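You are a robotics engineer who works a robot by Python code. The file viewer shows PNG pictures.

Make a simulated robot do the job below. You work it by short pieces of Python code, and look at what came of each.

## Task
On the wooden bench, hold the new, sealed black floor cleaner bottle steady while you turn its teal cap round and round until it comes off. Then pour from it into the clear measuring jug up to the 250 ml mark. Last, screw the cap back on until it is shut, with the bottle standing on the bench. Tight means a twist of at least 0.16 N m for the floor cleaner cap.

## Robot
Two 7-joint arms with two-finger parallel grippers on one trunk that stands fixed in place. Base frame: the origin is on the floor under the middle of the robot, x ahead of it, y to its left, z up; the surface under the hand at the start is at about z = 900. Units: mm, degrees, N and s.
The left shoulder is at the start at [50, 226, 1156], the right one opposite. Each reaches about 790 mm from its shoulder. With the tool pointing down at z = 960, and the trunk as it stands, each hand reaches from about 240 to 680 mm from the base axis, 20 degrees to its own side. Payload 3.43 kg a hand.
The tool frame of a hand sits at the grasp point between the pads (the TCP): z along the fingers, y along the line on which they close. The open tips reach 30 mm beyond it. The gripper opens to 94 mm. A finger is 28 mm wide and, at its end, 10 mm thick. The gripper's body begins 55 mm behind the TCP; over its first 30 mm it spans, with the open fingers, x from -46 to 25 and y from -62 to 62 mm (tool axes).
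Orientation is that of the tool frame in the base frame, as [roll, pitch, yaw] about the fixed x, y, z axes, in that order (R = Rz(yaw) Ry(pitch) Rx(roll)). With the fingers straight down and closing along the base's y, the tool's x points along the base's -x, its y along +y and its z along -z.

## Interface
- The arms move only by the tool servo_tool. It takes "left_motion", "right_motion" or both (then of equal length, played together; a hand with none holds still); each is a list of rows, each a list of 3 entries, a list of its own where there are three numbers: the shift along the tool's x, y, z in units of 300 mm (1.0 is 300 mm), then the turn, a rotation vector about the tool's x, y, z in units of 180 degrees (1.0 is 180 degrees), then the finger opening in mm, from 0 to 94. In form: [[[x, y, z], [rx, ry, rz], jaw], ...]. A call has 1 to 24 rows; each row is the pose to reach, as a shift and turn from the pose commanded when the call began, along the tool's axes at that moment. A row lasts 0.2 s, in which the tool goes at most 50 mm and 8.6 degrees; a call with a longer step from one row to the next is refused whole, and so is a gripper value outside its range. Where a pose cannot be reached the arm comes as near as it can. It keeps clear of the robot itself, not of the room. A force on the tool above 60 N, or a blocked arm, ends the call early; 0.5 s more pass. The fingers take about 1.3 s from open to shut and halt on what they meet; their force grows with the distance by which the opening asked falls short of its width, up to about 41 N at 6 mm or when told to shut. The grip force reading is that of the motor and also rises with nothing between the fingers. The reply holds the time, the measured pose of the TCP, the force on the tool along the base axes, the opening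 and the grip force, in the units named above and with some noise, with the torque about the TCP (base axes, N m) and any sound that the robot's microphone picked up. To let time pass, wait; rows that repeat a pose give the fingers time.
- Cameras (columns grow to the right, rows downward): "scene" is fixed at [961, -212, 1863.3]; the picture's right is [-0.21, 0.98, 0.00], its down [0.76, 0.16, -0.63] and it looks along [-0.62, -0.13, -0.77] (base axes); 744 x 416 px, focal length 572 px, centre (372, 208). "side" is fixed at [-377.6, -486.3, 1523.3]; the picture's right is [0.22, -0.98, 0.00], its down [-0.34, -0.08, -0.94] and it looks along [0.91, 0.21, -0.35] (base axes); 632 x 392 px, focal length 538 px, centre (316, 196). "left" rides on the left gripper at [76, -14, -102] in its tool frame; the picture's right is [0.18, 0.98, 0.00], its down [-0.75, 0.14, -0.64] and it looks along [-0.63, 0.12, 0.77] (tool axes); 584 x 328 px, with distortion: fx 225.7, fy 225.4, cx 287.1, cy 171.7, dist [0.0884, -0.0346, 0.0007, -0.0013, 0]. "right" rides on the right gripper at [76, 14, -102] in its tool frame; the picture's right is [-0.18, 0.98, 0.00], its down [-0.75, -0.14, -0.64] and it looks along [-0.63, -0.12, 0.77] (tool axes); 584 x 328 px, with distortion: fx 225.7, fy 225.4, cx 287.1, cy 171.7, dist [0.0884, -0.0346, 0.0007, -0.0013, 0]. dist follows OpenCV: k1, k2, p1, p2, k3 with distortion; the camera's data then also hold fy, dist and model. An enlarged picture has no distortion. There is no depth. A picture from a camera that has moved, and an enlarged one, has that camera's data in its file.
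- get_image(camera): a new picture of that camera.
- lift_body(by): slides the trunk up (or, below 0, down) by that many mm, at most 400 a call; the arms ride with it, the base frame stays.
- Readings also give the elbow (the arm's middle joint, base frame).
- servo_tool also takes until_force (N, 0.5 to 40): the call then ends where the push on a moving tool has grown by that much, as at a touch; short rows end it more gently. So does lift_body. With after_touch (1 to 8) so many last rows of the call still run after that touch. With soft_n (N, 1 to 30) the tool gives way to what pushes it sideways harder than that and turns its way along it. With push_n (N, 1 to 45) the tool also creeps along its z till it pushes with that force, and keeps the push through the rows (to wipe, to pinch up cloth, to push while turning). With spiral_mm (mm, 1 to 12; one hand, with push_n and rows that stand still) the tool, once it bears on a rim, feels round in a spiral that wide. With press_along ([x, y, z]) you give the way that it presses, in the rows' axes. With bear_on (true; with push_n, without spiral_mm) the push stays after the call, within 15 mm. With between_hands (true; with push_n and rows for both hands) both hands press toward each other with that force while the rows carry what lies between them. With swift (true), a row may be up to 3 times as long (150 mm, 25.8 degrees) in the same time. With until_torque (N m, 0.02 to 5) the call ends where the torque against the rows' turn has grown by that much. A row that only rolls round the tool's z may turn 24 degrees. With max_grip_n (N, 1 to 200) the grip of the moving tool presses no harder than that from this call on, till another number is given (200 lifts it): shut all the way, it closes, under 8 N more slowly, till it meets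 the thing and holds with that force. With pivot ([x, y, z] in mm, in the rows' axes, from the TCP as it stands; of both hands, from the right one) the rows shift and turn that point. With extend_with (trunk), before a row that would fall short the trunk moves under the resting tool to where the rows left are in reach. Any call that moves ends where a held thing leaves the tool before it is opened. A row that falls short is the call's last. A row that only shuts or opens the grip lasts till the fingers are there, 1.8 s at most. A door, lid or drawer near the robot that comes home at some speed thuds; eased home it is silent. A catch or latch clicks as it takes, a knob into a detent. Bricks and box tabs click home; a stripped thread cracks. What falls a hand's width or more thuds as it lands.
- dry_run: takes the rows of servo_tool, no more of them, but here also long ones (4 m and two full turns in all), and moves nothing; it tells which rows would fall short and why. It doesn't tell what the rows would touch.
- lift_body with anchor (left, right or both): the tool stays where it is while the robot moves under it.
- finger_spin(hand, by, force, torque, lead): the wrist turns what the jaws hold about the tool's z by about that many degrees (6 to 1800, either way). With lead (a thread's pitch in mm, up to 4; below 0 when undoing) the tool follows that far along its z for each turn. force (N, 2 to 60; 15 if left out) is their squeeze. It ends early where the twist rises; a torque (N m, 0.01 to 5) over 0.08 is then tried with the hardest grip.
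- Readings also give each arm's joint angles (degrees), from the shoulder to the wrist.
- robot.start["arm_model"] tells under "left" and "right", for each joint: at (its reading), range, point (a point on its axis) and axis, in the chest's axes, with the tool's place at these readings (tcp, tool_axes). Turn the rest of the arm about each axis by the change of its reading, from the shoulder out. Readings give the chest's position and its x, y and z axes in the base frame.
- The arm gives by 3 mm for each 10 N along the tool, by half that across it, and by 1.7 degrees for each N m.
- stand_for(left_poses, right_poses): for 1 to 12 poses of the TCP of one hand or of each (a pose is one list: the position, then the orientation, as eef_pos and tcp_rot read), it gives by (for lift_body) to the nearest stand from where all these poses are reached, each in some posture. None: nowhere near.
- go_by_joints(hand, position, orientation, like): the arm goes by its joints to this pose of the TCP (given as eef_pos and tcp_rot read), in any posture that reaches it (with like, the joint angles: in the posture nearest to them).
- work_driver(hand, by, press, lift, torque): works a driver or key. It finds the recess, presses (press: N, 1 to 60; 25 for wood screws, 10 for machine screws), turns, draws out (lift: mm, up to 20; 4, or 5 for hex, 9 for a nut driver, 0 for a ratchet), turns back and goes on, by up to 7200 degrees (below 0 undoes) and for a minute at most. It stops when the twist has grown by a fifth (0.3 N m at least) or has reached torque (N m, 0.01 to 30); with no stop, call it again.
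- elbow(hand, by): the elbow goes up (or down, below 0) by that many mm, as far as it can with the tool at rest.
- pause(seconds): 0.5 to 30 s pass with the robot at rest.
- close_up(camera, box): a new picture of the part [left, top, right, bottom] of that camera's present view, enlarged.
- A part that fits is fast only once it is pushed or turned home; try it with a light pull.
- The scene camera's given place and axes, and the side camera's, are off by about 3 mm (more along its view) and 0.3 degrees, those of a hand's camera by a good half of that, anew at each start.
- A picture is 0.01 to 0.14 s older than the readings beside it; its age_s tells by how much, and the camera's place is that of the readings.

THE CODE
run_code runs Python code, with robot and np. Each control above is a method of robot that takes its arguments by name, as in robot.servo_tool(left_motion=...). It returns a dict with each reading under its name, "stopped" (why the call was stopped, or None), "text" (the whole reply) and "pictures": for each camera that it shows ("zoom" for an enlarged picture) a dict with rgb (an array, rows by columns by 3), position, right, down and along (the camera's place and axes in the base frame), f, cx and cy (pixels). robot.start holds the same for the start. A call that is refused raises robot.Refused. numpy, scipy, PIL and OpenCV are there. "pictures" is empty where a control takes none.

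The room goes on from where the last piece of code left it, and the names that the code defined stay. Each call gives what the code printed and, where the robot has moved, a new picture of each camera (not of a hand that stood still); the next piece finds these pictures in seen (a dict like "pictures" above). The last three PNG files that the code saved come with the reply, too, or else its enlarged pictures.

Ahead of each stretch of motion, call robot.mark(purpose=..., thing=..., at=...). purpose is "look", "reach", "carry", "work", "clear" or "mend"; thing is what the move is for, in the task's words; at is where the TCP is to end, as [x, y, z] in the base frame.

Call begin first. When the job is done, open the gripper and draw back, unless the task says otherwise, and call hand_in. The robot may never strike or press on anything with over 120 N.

Request:
begin()

```text
The code runs in /workdir/runs/start0.
clock: 0.0
left_eef_pos: [282.8, -10.5, 1363.1]
left_tcp_rot: [-179.8, 0.1, -179.9]
left_contact_force: [-0.1, 0.8, 0.0]
left_torque: [0.02, 0.04, 0.01]
left_grip_width: 94.1
left_gripper_force: 0.1
left_joint angles: [148.9, 6.5, -88.9, 68.3, -34.4, 114.3, -104.6]
left_elbow: [205.6, 239.3, 1418.6]
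right_eef_pos: [309.4, -477.1, 1285.2]
right_tcp_rot: [-180.0, 0.1, -180.0]
right_contact_force: [-0.3, 0.0, -0.7]
right_torque: [0.0, 0.0, 0.02]
right_grip_width: 94.0
right_gripper_force: 0.0
right_joint angles: [125.5, -5.6, 69.3, 81.1, 55.0, 115.2, 89.7]
right_elbow: [294.7, -211.9, 1338.0]
trunk travel left (down, up): [-184.0, 83.0]
chest position: [-0.2, -0.9, 1156.1]
chest axes: [[1.0, 0.0, 0.0], [0.0, 1.0, 0.0], [0.0, 0.0, 1.0]]
at 0 s; pictures: scene, right, left, side
```

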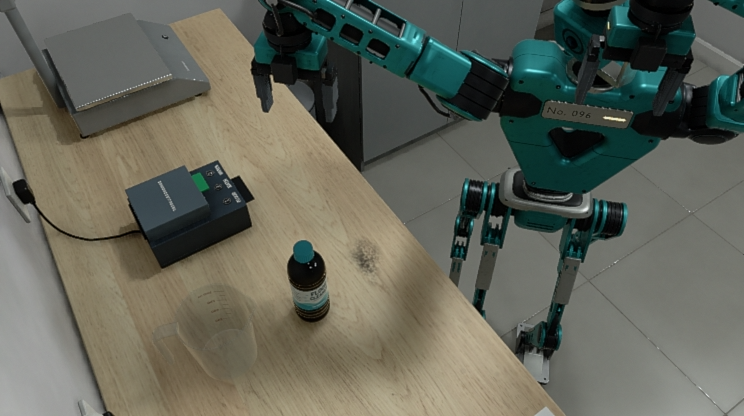

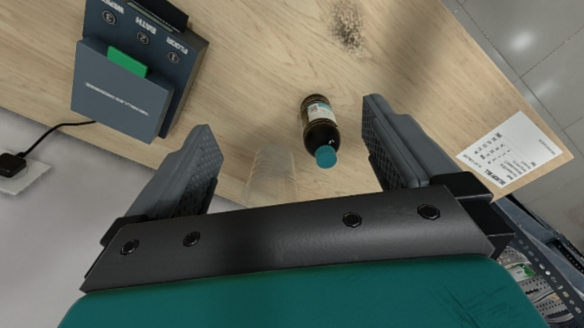

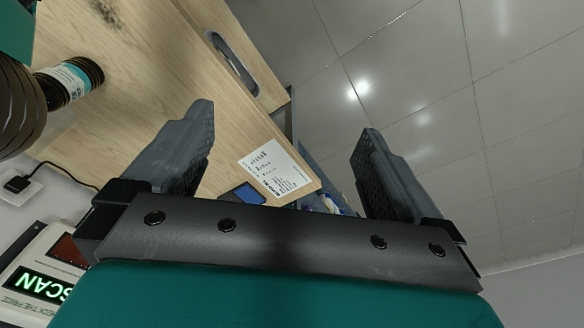

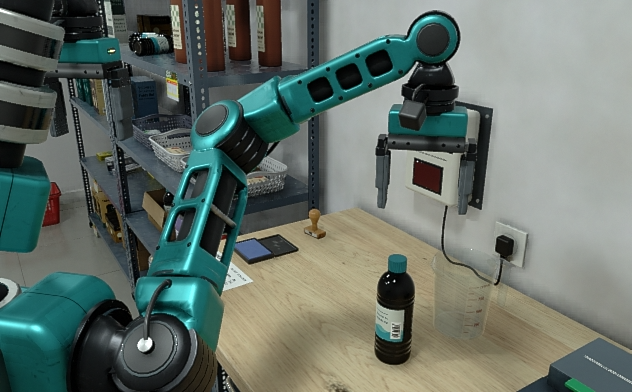

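```python
from PIL import Image
import json
S=robot.start
print({k:(v if k not in('pictures',) else None) for k,v in S.items() if k!='text'})
for k,p in S['pictures'].items():
    print(k,{a:(b if a!='rgb' else b.shape) for a,b in p.items()})
z1=robot.close_up(camera='scene',box=[130,220,370,400])
z2=robot.close_up(camera='side',box=[350,230,530,380])
z3=robot.close_up(camera='right',box=[220,80,370,220])
for z in (z1,z2,z3):
    p=z['pictures']['zoom'];print({a:(b if a!='rgb' else b.shape) for a,b in p.items()})
```

```text
{'stopped': None, 'clock': 0.0, 'left_eef_pos': [282.8, -10.5, 1363.1], 'left_tcp_rot': [-179.8, 0.1, -179.9], 'left_contact_force': [-0.1, 0.8, 0.0], 'left_torque': [0.02, 0.04, 0.01], 'left_grip_width': 94.1, 'left_gripper_force': 0.1, 'left_joint angles': [148.9, 6.5, -88.9, 68.3, -34.4, 114.3, -104.6], 'left_elbow': [205.6, 239.3, 1418.6], 'right_eef_pos': [309.4, -477.1, 1285.2], 'right_tcp_rot': [-180.0, 0.1, -180.0], 'right_contact_force': [-0.3, 0.0, -0.7], 'right_torque': [0.0, 0.0, 0.02], 'right_grip_width': 94.0, 'right_gripper_force': 0.0, 'right_joint angles': [125.5, -5.6, 69.3, 81.1, 55.0, 115.2, 89.7], 'right_elbow': [294.7, -211.9, 1338.0], 'trunk travel left (down, up)': [-184.0, 83.0], 'chest position': [-0.2, -0.9, 1156.1], 'chest axes': [[1.0, 0.0, 0.0], [0.0, 1.0, 0.0], [0.0, 0.0, 1.0]], 'pictures': None, 'arm_model': {'left': {'at': [148.92, 6.46, -88.89, 68.28, -34.39, 114.28, -104.56], 'range': [[-66.0, 170.0], [-23.0, 147.0], [-147.0, 147.0], [2.0, 144.0], [-164.0, 164.0], [-115.0, 115.0], [-172.0, 172.0]], 'point': [[50.0, 161.2, 0.0], [50.0, 225.6, 0.0], [96.8, 235.9, 77.6], [206.7, 240.0, 260.7], [237.4, 166.5, 314.6], [283.0, -9.7, 397.3], [283.1, -9.8, 342.3]], 'axis': [[0.0, -1.0, 0.0], [-0.8564, 0.0, 0.5163], [-0.513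, -0.1126, -0.851], [0.8574, -0.0193, -0.5143], [-0.2284, 0.8813, -0.4138], [0.968, 0.2508, -0.0001], [-0.0007, 0.0028, 1.0]], 'slides': [False, False, False, False, False, False, False], 'tcp': [283.2, -10.2, 207.3], 'tool_axes': [[-1.0, 0.0006, -0.0007], [0.0006, 1.0, -0.0028], [0.0007, -0.0028, -1.0]]}, 'right': {'at': [125.53, -5.56, 69.28, 81.11, 55.02, 115.16, 89.68], 'range': [[-66.0, 170.0], [-23.0, 147.0], [-147.0, 147.0], [2.0, 144.0], [-164.0, 164.0], [-115.0, 115.0], [-172.0, 172.0]], 'point': [[50.0, -161.2, 0.0], [50.0, -225.6, 0.0], [123.8, -216.8, 52.7], [293.4, -214.8, 182.5], [309.4, -295.1, 232.9], [308.4, -476.0, 318.1], [308.4, -476.0, 263.1]], 'axis': [[0.0, -1.0, 0.0], [0.5811, 0.0, -0.8138], [0.81, 0.0969, 0.5783], [0.5714, -0.3521, -0.7413], [-0.005, -0.9048, 0.4258], [1.0, -0.0055, 0.0001], [0.0001, -0.0007, -1.0]], 'slides': [False, False, False, False, False, False, False], 'tcp': [308.4, -476.1, 128.1], 'tool_axes': [[-1.0, -0.0001, -0.0001], [-0.0001, 1.0, -0.0007], [0.0001, -0.0007, -1.0]]}}}
scene {'position': array([ 961. , -212. , 1863.3]), 'right': array([-0.2117,  0.9773,  0.    ]), 'down': array([ 0.7567,  0.1639, -0.6329]), 'along': array([-0.6185, -0.134 , -0.7743]), 'f': 571.5, 'cx': 372.0, 'cy': 208.0, 'age_s': 0.086, 'rgb': (416, 744, 3)}
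right {'position': array([ 231.7, -461.9, 1387.4]), 'right': array([ 1.839e-01,  9.829e-01, -4.000e-04]), 'down': array([ 0.7526, -0.1405,  0.6433]), 'along': array([ 0.6322, -0.1186, -0.7657]), 'f': 225.7, 'cx': 287.1, 'cy': 171.7, 'fy': 225.4, 'dist': array([ 0.0884, -0.0346,  0.0007, -0.0013,  0.    ]), 'model': 'radial', 'age_s': 0.026, 'rgb': (328, 584, 3)}
left {'position': array([ 206.3,  -25.4, 1467. ]), 'right': array([-0.1841,  0.9829, -0.0026]), 'down': array([0.7536, 0.1428, 0.6416]), 'along': array([ 0.631 ,  0.1162, -0.767 ]), 'f': 225.7, 'cx': 287.1, 'cy': 171.7, 'fy': 225.4, 'dist': array([ 0.0884, -0.0346,  0.0007, -0.0013,  0.    ]), 'model': 'radial', 'age_s': 0.035, 'rgb': (328, 584, 3)}
side {'position': array([-377.6, -486.3, 1523.3]), 'right': array([ 0.2218, -0.9751,  0.    ]), 'down': array([-0.3419, -0.0778, -0.9365]), 'along': array([ 0.9132,  0.2077, -0.3506]), 'f': 538.5, 'cx': 316.0, 'cy': 196.0, 'age_s': 0.093, 'rgb': (392, 632, 3)}
{'position': array([ 961. , -212. , 1863.3]), 'right': array([-0.2117,  0.9773,  0.    ]), 'down': array([ 0.7567,  0.1639, -0.6329]), 'along': array([-0.6185, -0.134 , -0.7743]), 'f': 1320.7, 'cx': 654.0, 'cy': -27.7, 'age_s': 0.086, 'rgb': (416, 744, 3)}
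{'position': array([-377.6, -486.3, 1523.3]), 'right': array([ 0.2218, -0.9751,  0.    ]), 'down': array([-0.3419, -0.0778, -0.9365]), 'along': array([ 0.9132,  0.2077, -0.3506]), 'f': 1407.3, 'cx': -8.1, 'cy': -88.9, 'age_s': 0.093, 'rgb': (392, 632, 3)}
{'position': array([ 231.7, -461.9, 1387.4]), 'right': array([ 1.839e-01,  9.829e-01, -4.000e-04]), 'down': array([ 0.7526, -0.1405,  0.6433]), 'along': array([ 0.6322, -0.1186, -0.7657]), 'f': 531.9, 'cx': 273.5, 'cy': 213.6, 'age_s': 0.026, 'rgb': (327, 584, 3)}
at 0 s; pictures: 002_zoom.png, 003_zoom.png, 004_zoom.png
```

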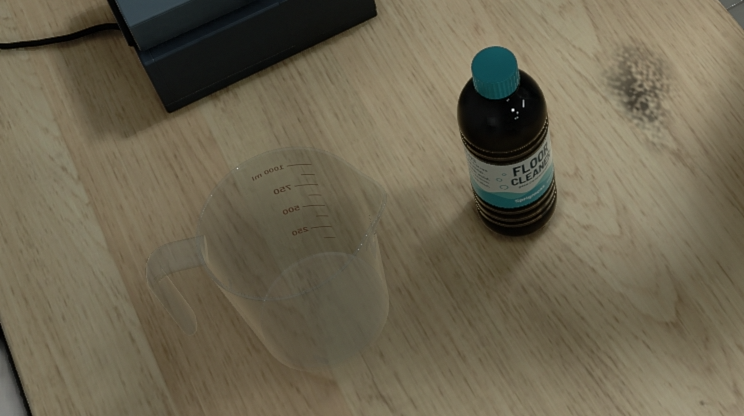

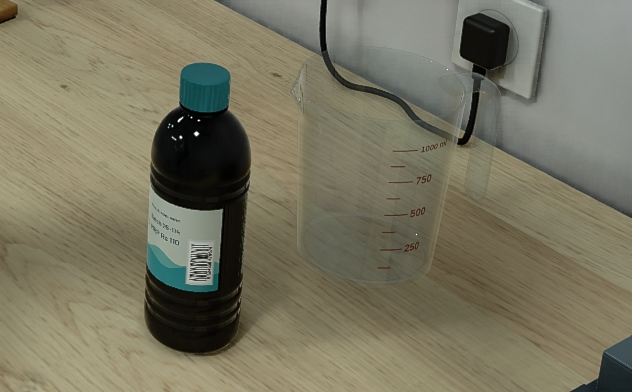

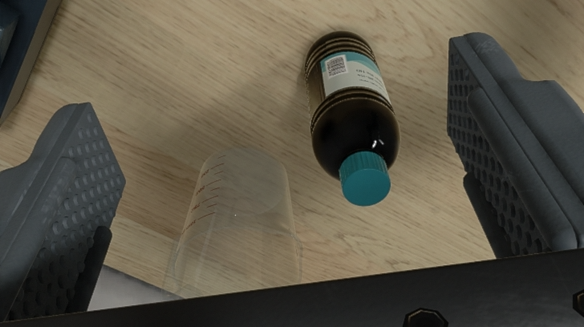

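```python
import cv2
from scipy.spatial.transform import Rotation as Rot, Slerp
def ray(p,u,v):
    if 'dist' in p and p['dist'] is not None:
        K=np.array([[p['f'],0,p['cx']],[0,p['fy'],p['cy']],[0,0,1.]])
        x,y=cv2.undistortPoints(np.array([[[u,v]]],float),K,np.array(p['dist']))[0,0]
    else:
        x,y=(u-p['cx'])/p['f'],(v-p['cy'])/p['f']
    d=np.array(p['right'])*x+np.array(p['down'])*y+np.array(p['along'])
    return np.array(p['position'],float),d/np.linalg.norm(d)
def proj(p,X):
    d=np.array(X,float)-p['position']
    c=np.stack([d@p['right'],d@p['down'],d@p['along']],-1)
    if 'dist' in p and p['dist'] is not None:
        K=np.array([[p['f'],0,p['cx']],[0,p['fy'],p['cy']],[0,0,1.]])
        return cv2.projectPoints(c.reshape(-1,3),np.zeros(3),np.zeros(3),K,np.array(p['dist']))[0].reshape(c.shape[:-1]+(2,))
    return np.stack([p['cx']+p['f']*c[...,0]/c[...,2],p['cy']+p['f']*c[...,1]/c[...,2]],-1)
def tri(*rs):
    A=np.zeros((3,3));b=np.zeros(3)
    for o,d in rs:
        M=np.eye(3)-np.outer(d,d);A+=M;b+=M@o
    X=np.linalg.solve(A,b)
    return X,[round(float(np.linalg.norm(np.cross(X-o,d))),1) for o,d in rs]
def onz(r,z):
    o,d=r;return o+d*(z-o[2])/d[2]
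P1,P2,P3=[z['pictures']['zoom'] for z in (z1,z2,z3)]
print('cap top',tri(ray(P1,494,64),ray(P2,205.5,73),ray(P3,366,186)))
def zoom(cam,box): return robot.close_up(camera=cam,box=box)['pictures']['zoom']
A=zoom('scene',[240,230,400,330]);B=zoom('side',[310,245,480,370]);C=zoom('right',[270,85,370,175])
```

```text
cap top (array([ 456.99662208, -438.97217025, 1100.47033805]), [2.2, 1.3, 1.6])
at 0 s; pictures: 005_zoom.png, 006_zoom.png, 007_zoom.png
```

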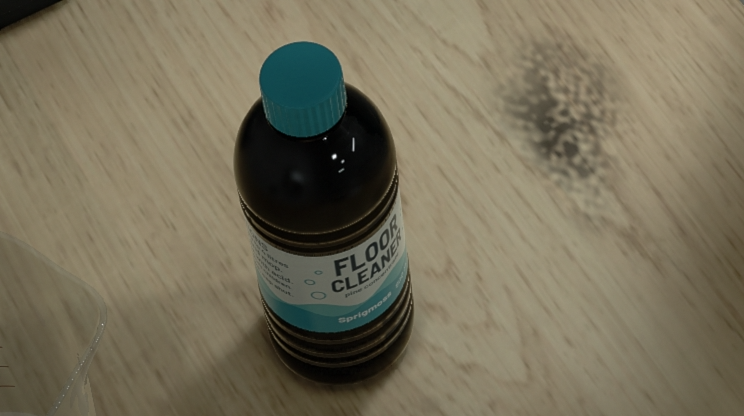

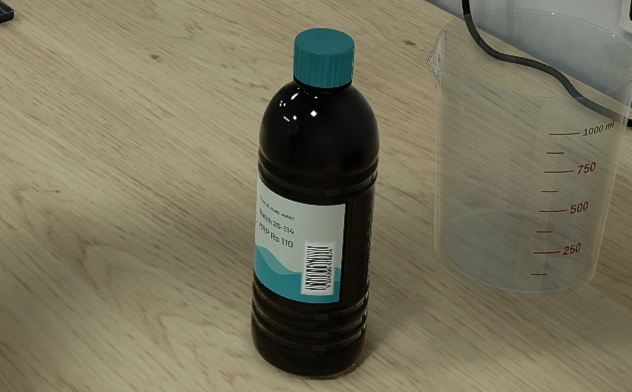

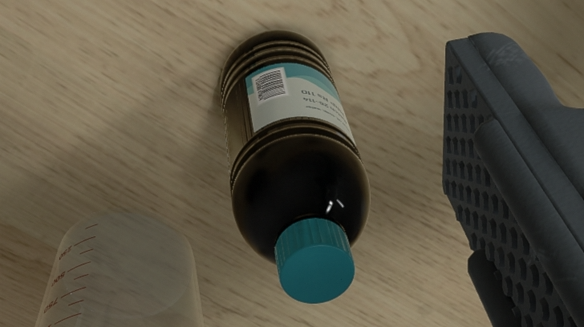

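```python
print('cap top',tri(ray(A,301.5,75),ray(B,324.5,41),ray(C,316,275)))
def circ(c,r,n=72):
    t=np.linspace(0,2*np.pi,n);return np.array(c,float)+r*np.stack([np.cos(t),np.sin(t),0*t],1)
def draw(p,curves,name,s=2,pts=()):
    im=cv2.resize(p['rgb'],None,fx=s,fy=s,interpolation=cv2.INTER_CUBIC).copy()
    cols=[(255,0,0),(255,255,0),(0,255,0),(255,0,255),(0,128,255),(255,128,0)]
    for i,c in enumerate(curves):
        uv=(proj(p,c)+0.5)*s-0.5
        cv2.polylines(im,[(uv*16).astype(np.int32)],False,cols[i%6],1,cv2.LINE_AA,4)
    for X in pts:
        uv=(proj(p,X)+0.5)*s-0.5
        cv2.circle(im,tuple(int(a) for a in uv),3,(255,0,0),1)
    Image.fromarray(im).save(name)
for p,n,(u,v) in ((A,'A',(301.5,75)),(B,'B',(324.5,41)),(C,'C',(316,275))):
    c=onz(ray(p,u,v),1100.5);print(n,c)
    x,y=c[:2]
    draw(p,[circ([x,y,1100.5],16.7),circ([x,y,1080],16.7),circ([x,y,1040],34),circ([x,y,1005],34),circ([x,y,912],34),circ([x,y,900],30)],n+'.png')
```

```text
cap top (array([ 457.83907143, -438.86180701, 1100.35090708]), [2.7, 0.9, 2.0])
A [ 457.86011061 -436.02757198 1100.5       ]
B [ 459.05173137 -439.45995389 1100.5       ]
C [ 457.72790197 -440.87395032 1100.5       ]
at 0 s; pictures: A.png, B.png, C.png
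```

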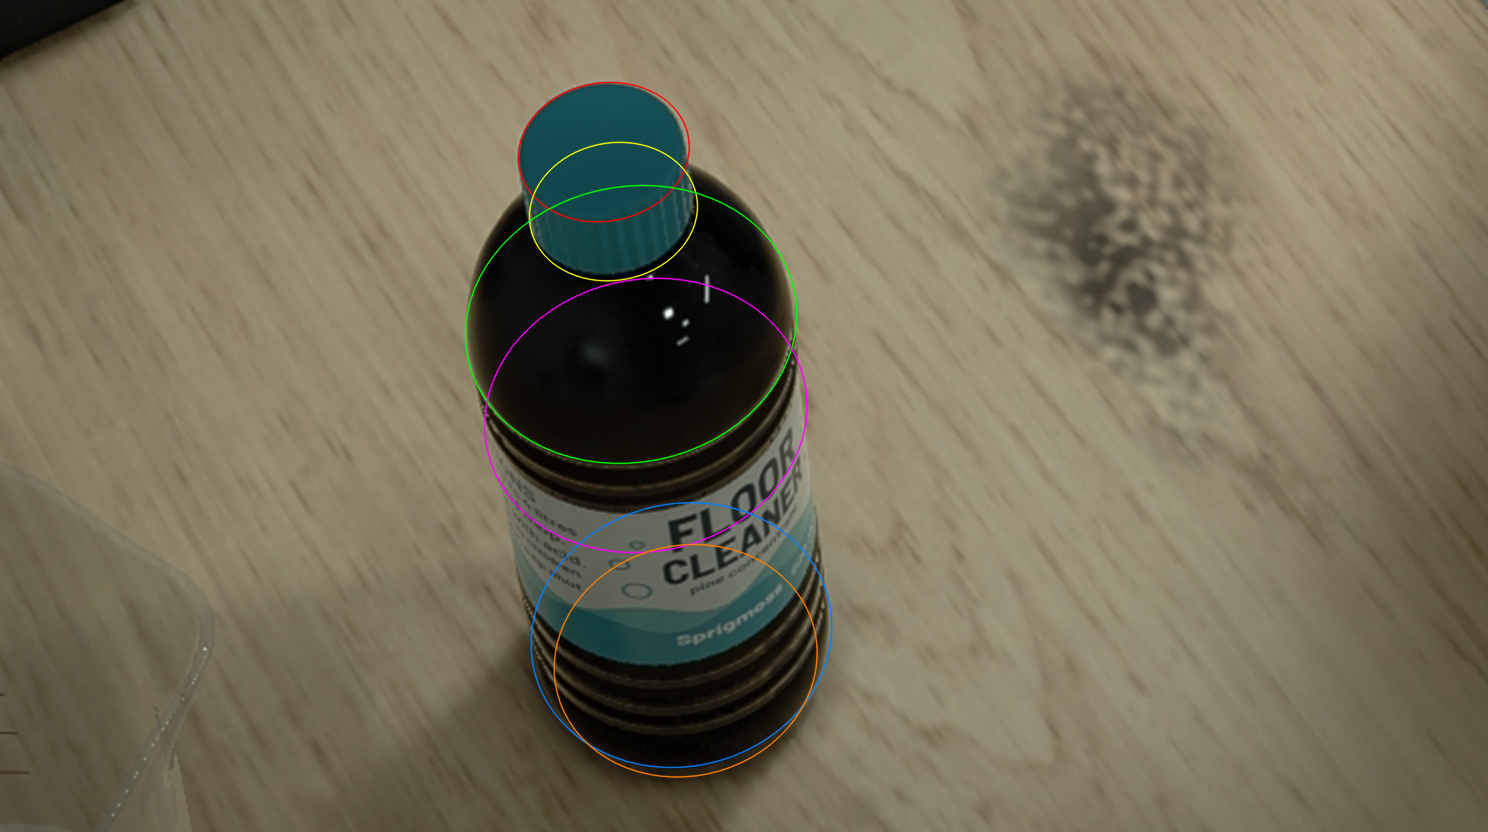

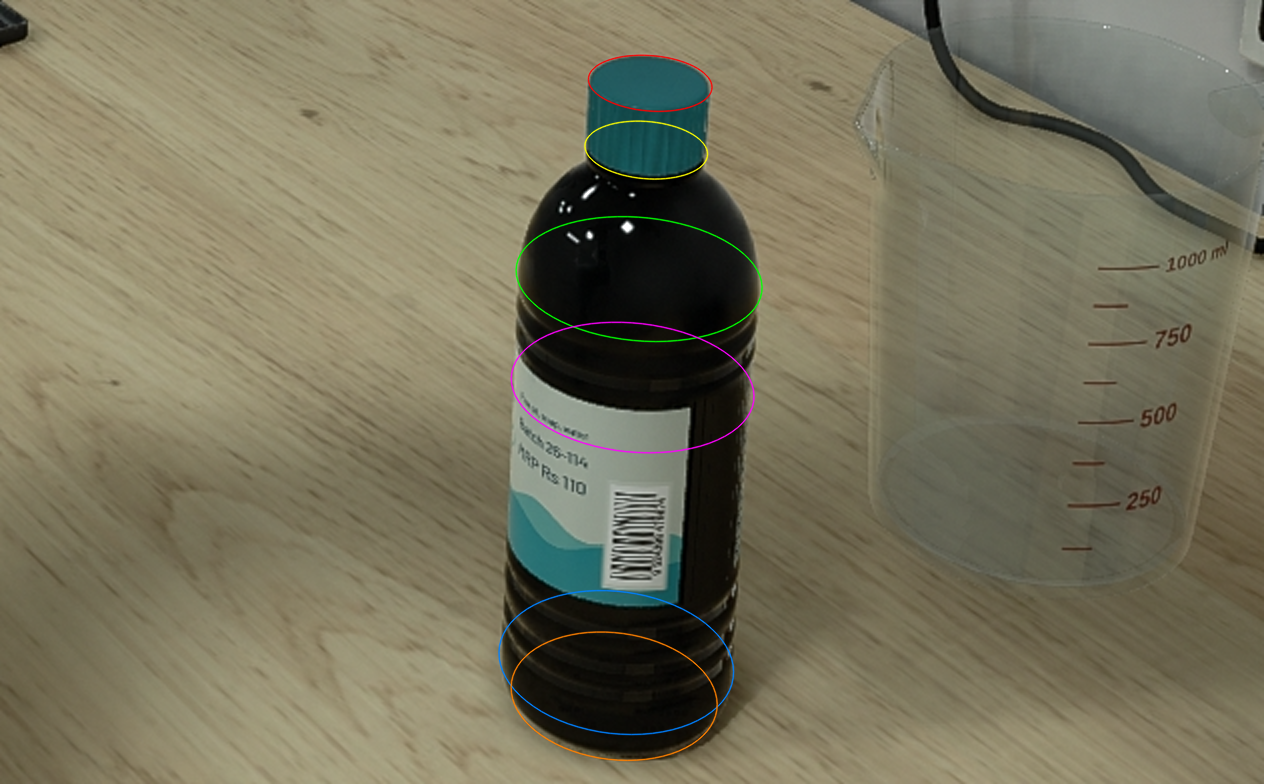

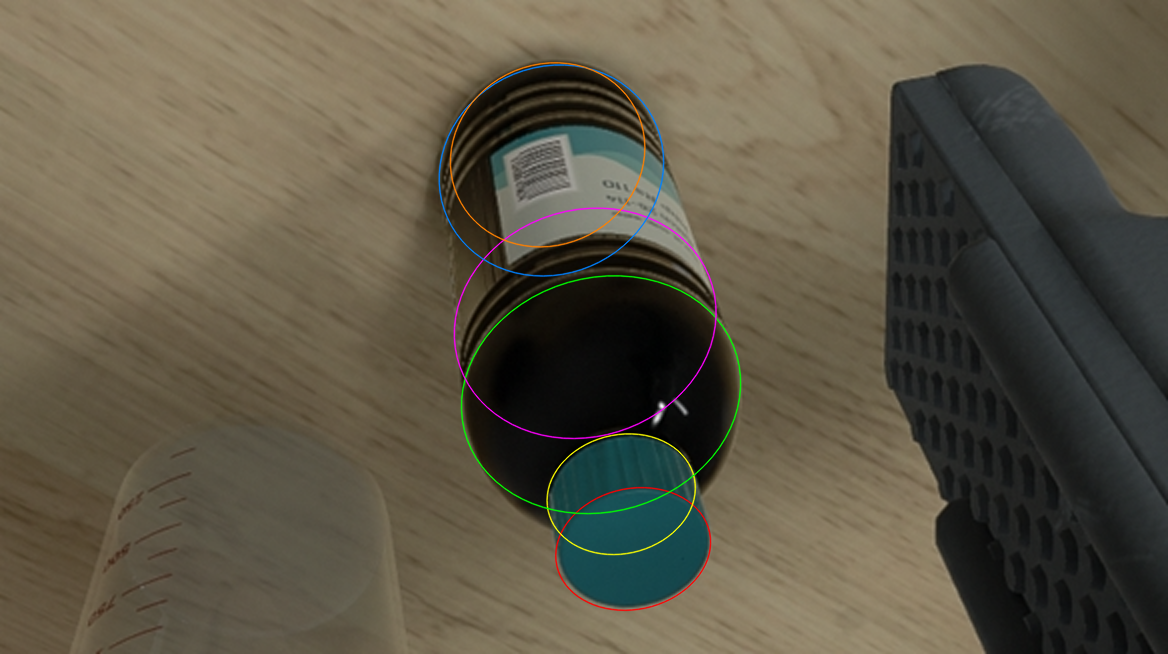

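```python
J1=zoom('scene',[140,275,290,395]);J2=zoom('side',[410,240,520,350]);J3=zoom('right',[225,130,320,215])
def enh(p,name,s=2):
    im=p['rgb'].astype(float);lo,hi=np.percentile(im,[2,99.5]);im=np.clip((im-lo)/(hi-lo),0,1)*255
    Image.fromarray(cv2.resize(im.astype(np.uint8),None,fx=s,fy=s,interpolation=cv2.INTER_CUBIC)).save(name)
enh(J1,'A.png');enh(J2,'B.png');enh(J3,'C.png')
```

```text
at 0 s; pictures: A.png, B.png, C.png
```

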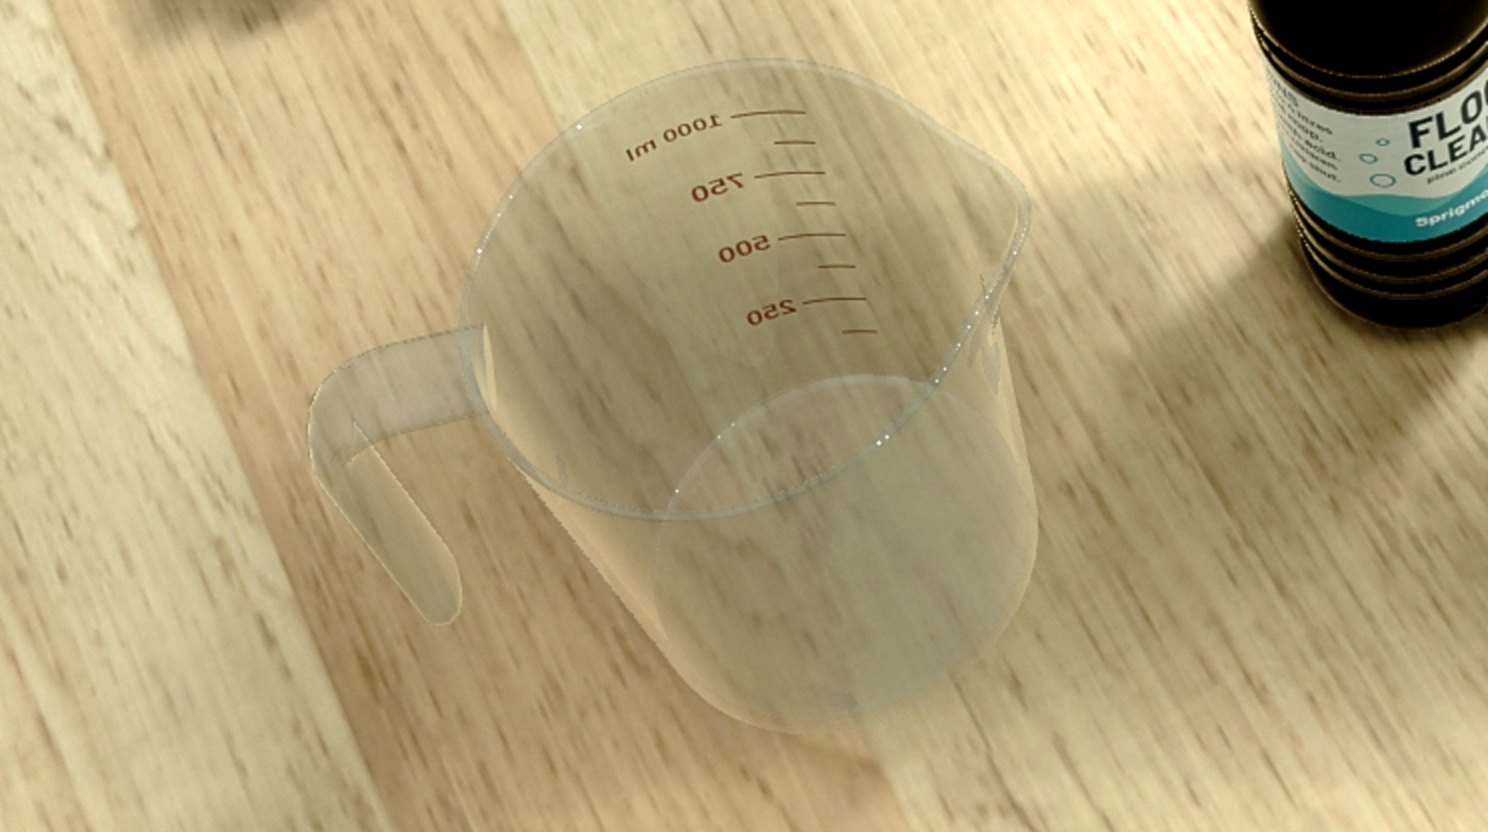

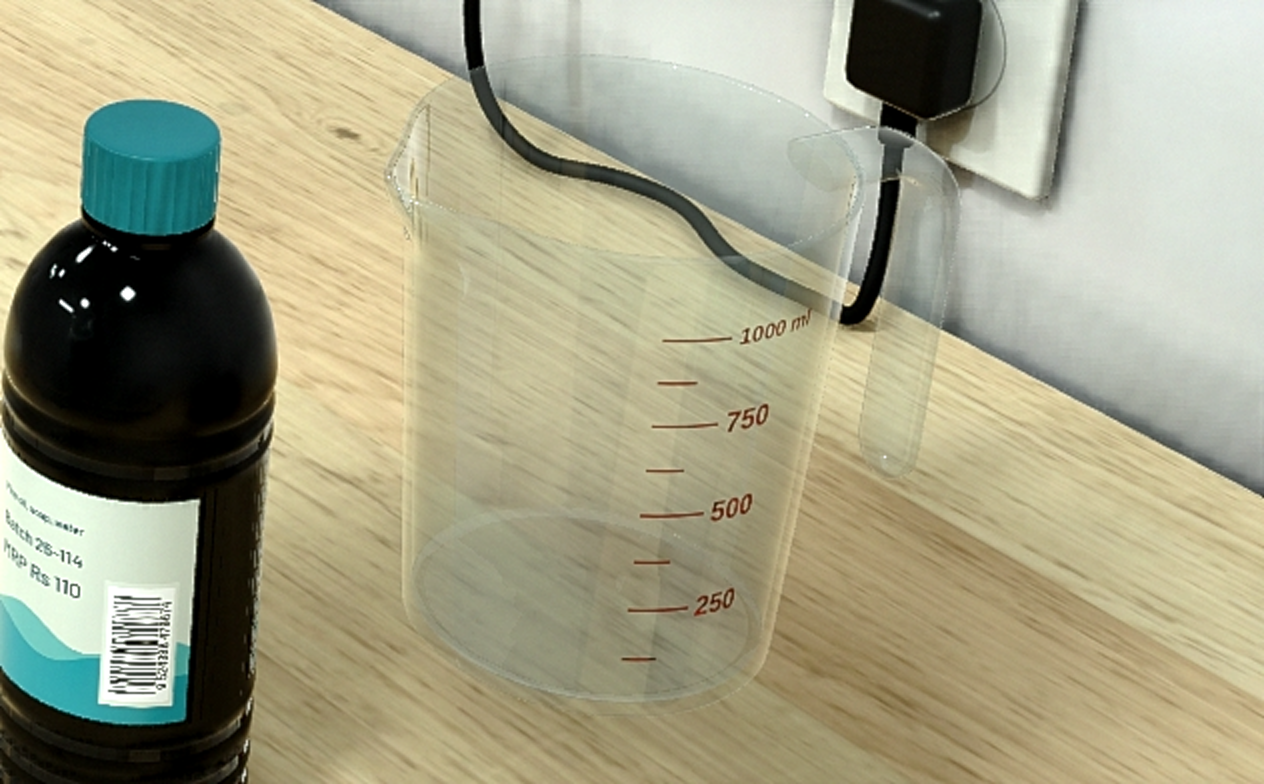

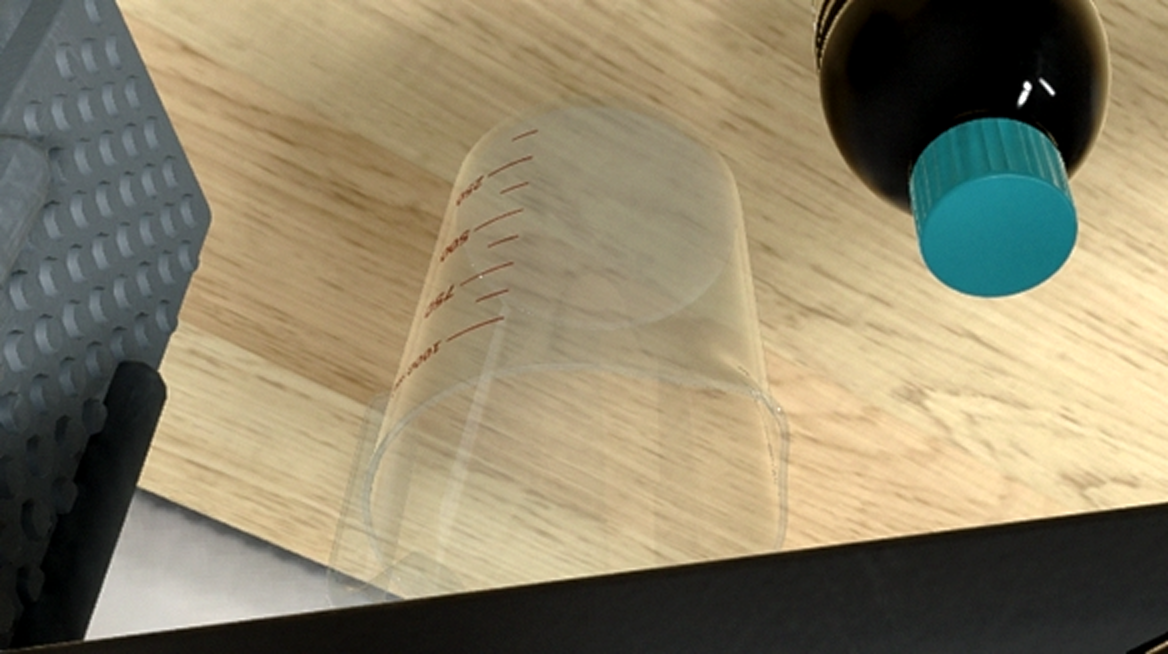

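```python
def r2(p,u,v): return ray(p,(u+.5)/2-.5,(v+.5)/2-.5)
for n,a,b,c in [('1000',(805,112),(663,341),(503,318)),('500',(845,235),(640,516),(523,210)),('250',(866,299),(628,610),(532,157)),('250b',(803,303),(688,608),(489,175)),('125',(877,332),(622,659),(537,130))]:
    print(n,tri(r2(J1,*a),r2(J2,*b),r2(J3,*c)))
print('spout',tri(r2(J1,1028,200),r2(J2,386,178),r2(J3,785,410)))
from scipy.optimize import least_squares
rim=[(J1,q) for q in [(750,59),(580,123),(476,250),(462,330),(520,468),(670,521),(790,496),(882,443),(850,74)]]+[(J2,q) for q in [(590,55),(675,65),(793,106),(863,185),(790,246),(650,260),(500,237),(480,68)]]+[(J3,q) for q in [(560,362),(420,405),(363,510),(660,370)]]
bot=[(J1,q) for q in [(860,375),(720,436),(677,491),(655,580),(700,680),(810,720),(1000,630),(1035,530),(950,395)]]+[(J2,q) for q in [(560,508),(412,580),(480,665),(620,698),(753,625),(700,545)]]
def fit(pts,x0):
    f=lambda x:[np.linalg.norm(onz(r2(p,*q),x[2])[:2]-x[:2])-x[3] for p,q in pts]
    r=least_squares(f,x0);return r.x,np.round(r.fun,1)
print(fit(rim,[570,-520,1050,60]));print(fit(bot,[570,-520,905,50]))
sc=S['pictures']['scene'];sd=S['pictures']['side']
for n,q in [('edge1',(220,9)),('edge2',(560,412)),('back1',(0,80)),('back2',(110,414)),('box',(162,268)),('box2',(252,226)),('stain',(365,255))]:
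    print(n,onz(ray(sc,*q),900).round())
print(onz(ray(sd,357,208),900), onz(ray(sd,315,235),900), onz(ray(sd,240,275),900))
```

```text
1000 (array([ 520.96316647, -567.34751367, 1023.46819312]), [2.5, 0.5, 2.1])
500 (array([ 524.59661212, -566.83536827,  969.24551953]), [2.7, 0.6, 2.2])
250 (array([ 526.47998466, -566.64658575,  939.09309021]), [2.8, 0.7, 2.3])
250b (array([ 530.92249061, -582.02193645,  938.98483029]), [2.6, 0.8, 1.9])
125 (array([ 527.42806013, -566.49040054,  922.99844813]), [2.9, 0.9, 2.2])
spout (array([ 545.84458665, -495.57766045, 1048.86813216]), [1.3, 0.5, 1.0])
(array([ 579.4831846 , -557.5782375 , 1046.38332404,   59.92207401]), array([-0.6, -1.8, -1.4, -1.7, -0.4, -0. , -0.4,  0. , -0.8,  0.6,  0.9,
        0.9,  1. , -1.6, -1.7,  3.1, -1.3, -0.5,  1.8,  3.7,  0.2]))
(array([ 579.70445039, -556.74705419,  907.44100852,   47.5741031 ]), array([ 0.3, -0.4, -0.6, -0.7, -0.4, -0.2,  2.7,  2.4,  0. , -1.8, -3.3,
       -1.1, -0.1,  0.8,  2.3]))
edge1 [-475. -996.  900.]
edge2 [558.  25. 900.]
back1 [  -29. -1441.   900.]
back2 [ 722. -715.  900.]
box [ 432. -757.  900.]
box2 [ 294. -617.  900.]
stain [ 316. -366.  900.]
[1170.23949677 -265.27486316  900.        ] [ 945.23586478 -182.59873365  900.        ] [684.76756032 -59.80806561 900.        ]
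at 0 s; pictures: none, as the robot has not moved
```

```python
E=zoom('scene',[330,200,600,416]);E2=zoom('right',[330,0,584,200])
for p in ([458,-439.5],[455,-230],[455,-200],[448,-185],[430,-205],[440,-170]):
    r=robot.stand_for(left_poses=[[p[0],p[1],1112,180,0,180],[p[0],p[1],1160,180,0,180]])
    print(p,r['text'])
print(robot.stand_for(left_poses=[[458,-439.5,985]+list(Rot.from_matrix(np.array([[0,0,1],[-0.853,-0.522,0],[0.522,-0.853,0]]).T).as_euler('xyz',degrees=True))])['text'])
```

```text
[458, -439.5] by: None
[455, -230] by: None
[455, -200] by: None
[448, -185] by: None
[430, -205] by: None
[440, -170] by: None
by: None
at 0 s; pictures: scene, side, 011_zoom.png, 012_zoom.png
```

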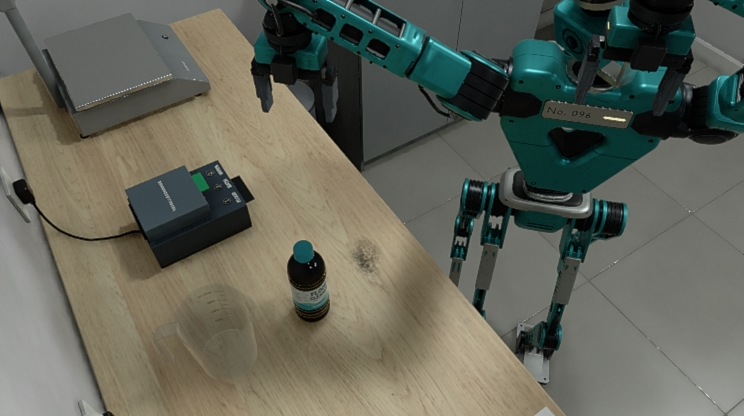

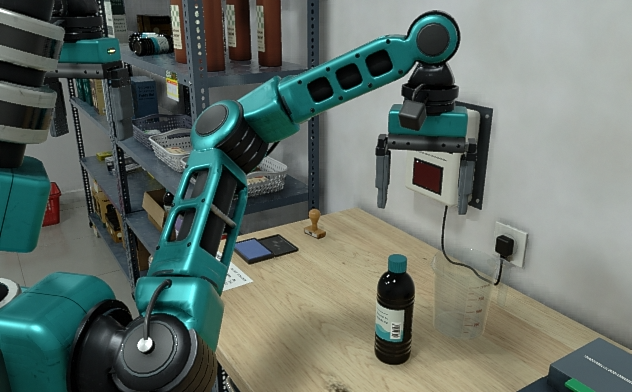

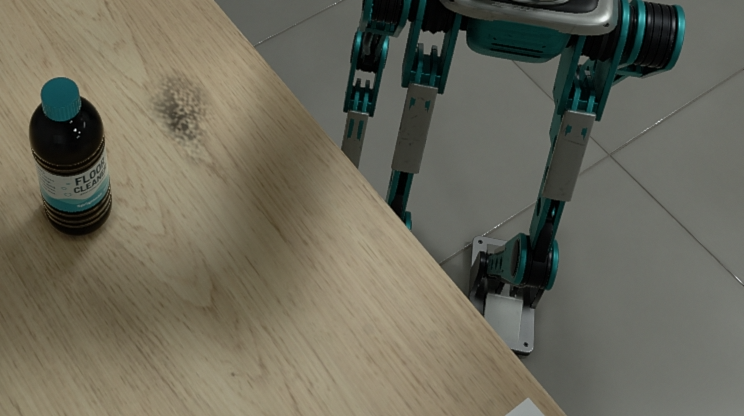

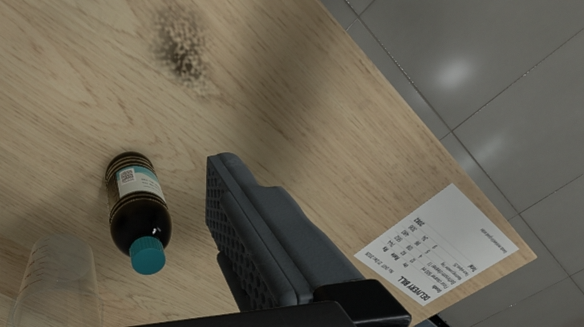

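```python
for p,qs in ((E,[(216,0),(400,216),(570,416)]),(E2,[(319,0),(440,141),(537,255)])):
    print([onz(ray(p,*q),900).round() for q in qs])
print('paper',[onz(ray(E2,*q),900).round() for q in [(452,182),(518,249),(425,302),(354,255)]])
AM=S['arm_model']
def fk(h,q,cz=1156.1,full=False):
    m=AM[h];R=np.eye(3);t=np.zeros(3);pts=[];axs=[]
    for i in range(7):
        a=np.array(m['axis'][i]);a=a/np.linalg.norm(a);p=np.array(m['point'][i])
        pts.append(R@p+t);axs.append(R@a)
        th=np.radians(q[i]-m['at'][i]);K=np.array([[0,-a[2],a[1]],[a[2],0,-a[0]],[-a[1],a[0],0]])
        Ri=np.eye(3)+np.sin(th)*K+(1-np.cos(th))*K@K
        t=t+R@(p-Ri@p);R=R@Ri
    c=np.array([-0.2,-0.9,cz])
    P=R@np.array(m['tcp'])+t+c;Rt=R@np.array(m['tool_axes']).T
    if full: return P,Rt,np.array(pts)+c,np.array(axs)
    return P,Rt
def ik(h,P,R,q0,cz=1156.1,margin=2,w=0.02,axis_only=False):
    rg=np.array(AM[h]['range']);lo,hi=rg[:,0]+margin,rg[:,1]-margin
    q0=np.clip(q0,lo+.01,hi-.01)
    def f(q):
        p,r=fk(h,q,cz)
        e=np.degrees(r[:,2]-R[:,2]) if axis_only else np.degrees(cv2.Rodrigues(r@R.T)[0].ravel())
        return np.r_[p-P,3*e,w*(q-q0)]
    r=least_squares(f,q0,bounds=(lo,hi),max_nfev=60)
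    return r.x,np.linalg.norm(r.fun[:3]),np.linalg.norm(r.fun[3:6])/3
def side(az,pitch=0,up=1):
    a,p=np.radians([az,pitch]);z=np.array([np.cos(a)*np.cos(p),np.sin(a)*np.cos(p),-np.sin(p)])
    x=np.array([np.cos(a)*np.sin(p),np.sin(a)*np.sin(p),np.cos(p)])*up
    return np.stack([x,np.cross(z,x),z],1)
def down(yaw): return Rot.from_euler('xyz',[180,0,yaw],degrees=True).as_matrix()
np.set_printoptions(precision=1,suppress=True,linewidth=150)
qL=np.array(S['left_joint angles']);qR=np.array(S['right_joint angles'])
print(fk('left',qL),fk('right',qR))
import time;t0=time.time()
for p in ([537,-103],[520,-100],[500,-130],[480,-140],[550,-70],[500,-100]):
    for z in (1112,1145):
        print(p,z,ik('left',np.array(p+[z]),down(180),qL,1239,axis_only=True))
print(time.time()-t0)
```

```text
[array([ 164., -358.,  900.]), array([ 398., -126.,  900.]), array([563.,  38., 900.])]
[array([ 304., -225.,  900.]), array([488., -40., 900.]), array([716., 189., 900.])]
paper [array([553.,  -0., 900.]), array([697., 152., 900.]), array([796.,  53., 900.]), array([ 662., -100.,  900.])]
(array([ 283.2,  -10.8, 1363.4]), array([[-1.,  0.,  0.],
       [ 0.,  1., -0.],
       [-0., -0., -1.]])) (array([ 308.4, -476.7, 1284.1]), array([[-1., -0., -0.],
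       [-0.,  1., -0.],
       [ 0., -0., -1.]]))
[537, -103] 1112 (array([ 102.3,  -21. , -107.9,   27.3,  -65. ,   90.3, -104.6]), np.float64(0.07673464611013088), np.float64(0.02714695852648409))
[537, -103] 1145 (array([ 101.8,  -21. ,  -92.5,   25.2,  -79.2,   96.6, -104.5]), np.float64(1.294874898700786), np.float64(0.47205588876143295))
[520, -100] 1112 (array([ 107.7,  -16.7, -115.1,   40.4,  -56. ,   84.7, -104.6]), np.float64(0.011461495391221228), np.float64(0.0027397431371095275))
[520, -100] 1145 (array([ 110.3,  -17.6, -113.8,   37.2,  -54.7,   88.7, -104.6]), np.float64(0.013710552443268319), np.float64(0.003826018885382109))
[500, -130] 1112 (array([ 108. ,  -20.8, -114.7,   39.2,  -55.2,   84.9, -104.6]), np.float64(0.012758360826283075), np.float64(0.0032395213077857318))
[500, -130] 1145 (array([ 108.9,  -21. , -108.1,   35.9,  -59.7,   90.4, -104.6]), np.float64(0.03318673559486172), np.float64(0.01113687889769007))
[480, -140] 1112 (array([ 109.9,  -20.2, -114. ,   45.1,  -54.8,   83. , -104.6]), np.float64(0.00931125991174739), np.float64(0.001823144805433749))
[480, -140] 1145 (array([ 112.7,  -20.7, -112.5,   42.2,  -53.3,   86.9, -104.6]), np.float64(0.010646215026463275), np.float64(0.0025892325900250816))
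[550, -70] 1112 (array([ 105.5,  -15.7, -115.9,   33.5,  -56.8,   86.9, -104.6]), np.float64(0.01680378533611879), np.float64(0.004861490718076492))
[550, -70] 1145 (array([ 107.8,  -17.1, -114.8,   29.4,  -55.8,   91.1, -104.6]), np.float64(0.02205371909018486), np.float64(0.007025281248918005))
[500, -100] 1112 (array([ 110.2,  -13.5, -114.4,   50. ,  -56. ,   82.1, -104.6]), np.float64(0.006749952676349379), np.float64(0.0008057627359617345))
[500, -100] 1145 (array([ 113. ,  -14. , -113. ,   47.5,  -54.4,   85.8, -104.6]), np.float64(0.0074962536099746745), np.float64(0.0013239765276711589))
0.4078655242919922
at 0 s; pictures: none, as the robot has not moved
```

```python
for p in ([500,-130],[480,-140],[495,-125],[510,-110],[520,-100],[490,-120],[500,-100],[510,-130]):
    out=[]
    for z in (1110,1150):
        for yaw in (180,135):
            r=robot.stand_for(left_poses=[[p[0],p[1],z,180,0,yaw]]);out.append(r['by'])
    print(p,round((p[0]-p[1]-526)/1.414),out)
```

```text
[500, -130] 74 [None, None, None, None]
[480, -140] 66 [None, None, None, None]
[495, -125] 66 [None, None, None, None]
[510, -110] 66 [None, None, None, None]
[520, -100] 66 [None, None, None, None]
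[490, -120] 59 [None, None, None, None]
[500, -100] 52 [None, None, None, None]
[510, -130] 81 [None, None, None, None]
at 0 s; pictures: scene, side
```

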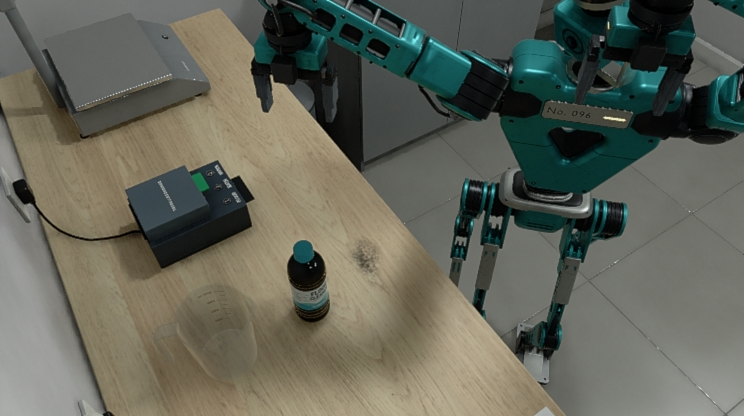

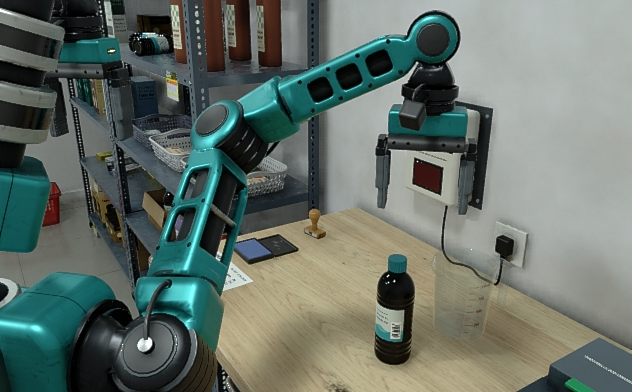

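```python
def pose(r,h): return np.array(r[h+'_eef_pos'],float),Rot.from_euler('xyz',r[h+'_tcp_rot'],degrees=True).as_matrix()
def mkrows(base,path):
    P0,R0=base
    return [[list(map(float,R0.T@(np.array(P)-P0)/300)),list(map(float,Rot.from_matrix(R0.T@R).as_rotvec()/np.pi)),float(j)] for P,R,j in path]
for p in ([283,-10,1363],[400,0,1110],[400,-100,1110],[450,-100,1110],[480,-100,1110],[500,-50,1110],[550,0,1110]):
    print(p,robot.stand_for(left_poses=[p+[180,0,180]])['text'])
bL=pose(S,'left');bR=pose(S,'right')
for p in ([495,-125,1112],[495,-125,1112-80],[495,-125,1150-80],[500,-100,1112-80]):
    r=robot.dry_run(left_motion=mkrows(bL,[(p,down(180),94)]));print(p,r['text'])
```

```text
[283, -10, 1363] by: 0.0
[400, 0, 1110] by: 0.0
[400, -100, 1110] by: 0.0
[450, -100, 1110] by: 0.0
[480, -100, 1110] by: 0.0
[500, -50, 1110] by: 0.0
[550, 0, 1110] by: 0.0
[495, -125, 1112] every row is in reach
[495, -125, 1032] every row is in reach
[495, -125, 1070] every row is in reach
[500, -100, 1032] every row is in reach
at 0 s; pictures: scene, side
```

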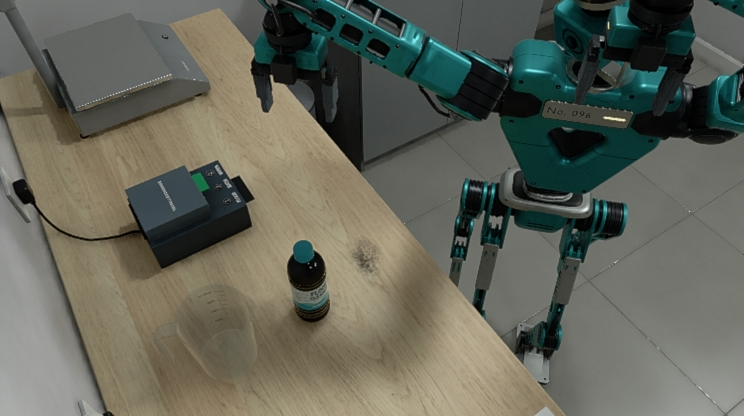

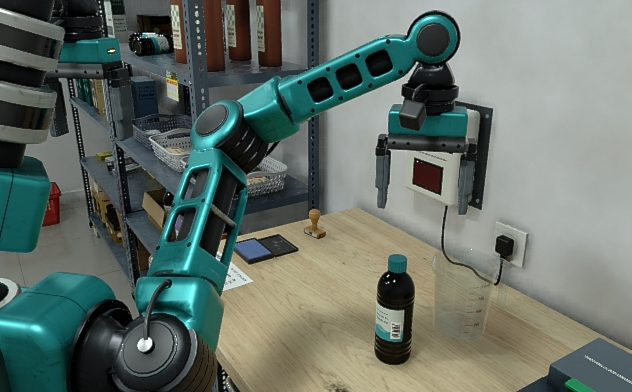

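```python
for p in ([485,-125],[495,-125],[505,-135],[515,-145],[470,-150],[455,-165],[520,-100]):
  for dz in (0,60):
    r=robot.dry_run(left_motion=mkrows(bL,[(p+[1160-dz],down(180),94),(p+[1110-dz],down(180),94)]));print(p,dz,r['text'][:200])
for up,pitch in ((1,10),(-1,25)):
  for az in (-40,-20,0):
    Rg=side(az,pitch,up);Pg=np.array([458,-439.5,985]);Pp=Pg-Rg[:,2]*90
    r=robot.dry_run(right_motion=mkrows(bR,[(Pp+[0,0,60],Rg,94),(Pp,Rg,94),(Pg,Rg,94)]));print(up,az,Rot.from_matrix(bR[1].T@Rg).as_rotvec(degrees=True),r['text'][:400])
```

```text
[485, -125] 0 left hand would fall short: row 1 (row 1: the arm would meet the robot's body; short by 7.0 mm and 0.0 degrees; another posture of the arm reaches the last pose; with extend_with the robot looks for a
[485, -125] 60 every row is in reach
[495, -125] 0 left hand would fall short: row 1 (row 1: the arm would meet the robot's body; short by 20.0 mm and 0.0 degrees; another posture of the arm reaches the last pose; with extend_with the robot looks for 
[495, -125] 60 every row is in reach
[505, -135] 0 left hand would fall short: row 1, 2 (row 1: the arm would meet the robot's body; short by 47.0 mm and 0.0 degrees; the last pose is in reach with the trunk moved by 50.0 mm; with extend_with the robo
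[505, -135] 60 left hand would fall short: row 1 (row 1: joint 2 at its end (1 is at the shoulder); short by 9.0 mm and 0.0 degrees; another posture of the arm reaches the last pose; with extend_with the robot looks
[515, -145] 0 left hand would fall short: row 1, 2 (row 1: the arm would meet the robot's body; short by 72.0 mm and 0.0 degrees; no clear posture reaches the last pose from here; it does with the tool turned by [-
[515, -145] 60 left hand would fall short: row 1, 2 (row 1: joint 2 at its end (1 is at the shoulder); short by 35.0 mm and 0.0 degrees; no clear posture reaches the last pose from here; it does with the tool turned
[470, -150] 0 left hand would fall short: row 1 (row 1: the arm would meet the robot's body; short by 32.0 mm and 0.0 degrees; another posture of the arm reaches the last pose; with extend_with the robot looks for 
[470, -150] 60 every row is in reach
[455, -165] 0 left hand would fall short: row 1, 2 (row 1: the arm would meet the robot's body; short by 42.0 mm and 0.0 degrees; the last pose is in reach with the trunk moved by 50.0 mm; with extend_with the robo
[455, -165] 60 every row is in reach
[520, -100] 0 left hand would fall short: row 1 (row 1: joint 2 at its end (1 is at the shoulder); short by 12.0 mm and 0.0 degrees; another posture of the arm reaches the last pose; with extend_with the robot look
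[520, -100] 60 every row is in reach
1 -40 [  93.6   34.1 -111.7] right hand would fall short: row 1, 2 (row 1: joint 4 at its end (1 is at the shoulder); short by 42.0 mm and 25.0 degrees; another posture of the arm reaches the last pose; with extend_with the robot looks for a place from which the rows are in reach)
1 -20 [ 105.1   18.6 -125.5] right hand would fall short: row 1, 2, 3 (row 1: joint 4 at its end (1 is at the shoulder); short by 84.0 mm and 56.0 degrees; another posture of the arm reaches the last pose; with extend_with the robot looks for a place from which the rows are in reach)
1 0 [ 115.6   -0.  -138. ] right hand would fall short: row 1, 2, 3 (row 1: the arm would meet the robot's body; short by 190.0 mm and 145.0 degrees; another posture of the arm reaches the last pose; with extend_with the robot looks for a place from which the rows are in reach)
-1 -40 [ 22.7 -62.1  35.5] right hand would fall short: row 1, 2, 3 (row 1: the arm would meet the robot's body; short by 57.0 mm and 18.0 degrees; another posture of the arm reaches the last pose; with extend_with the robot looks for a place from which the rows are in reach)
-1 -20 [ 11.4 -64.2  17.8] right hand would fall short: row 1, 2 (row 1: joint 4 at its end (1 is at the shoulder); short by 19.0 mm and 6.0 degrees; another posture of the arm reaches the last pose; with extend_with the robot looks for a place from which the rows are in reach)
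-1 0 [ -0.  -64.9   0. ] every row is in reach
at 0 s; pictures: scene, side
```

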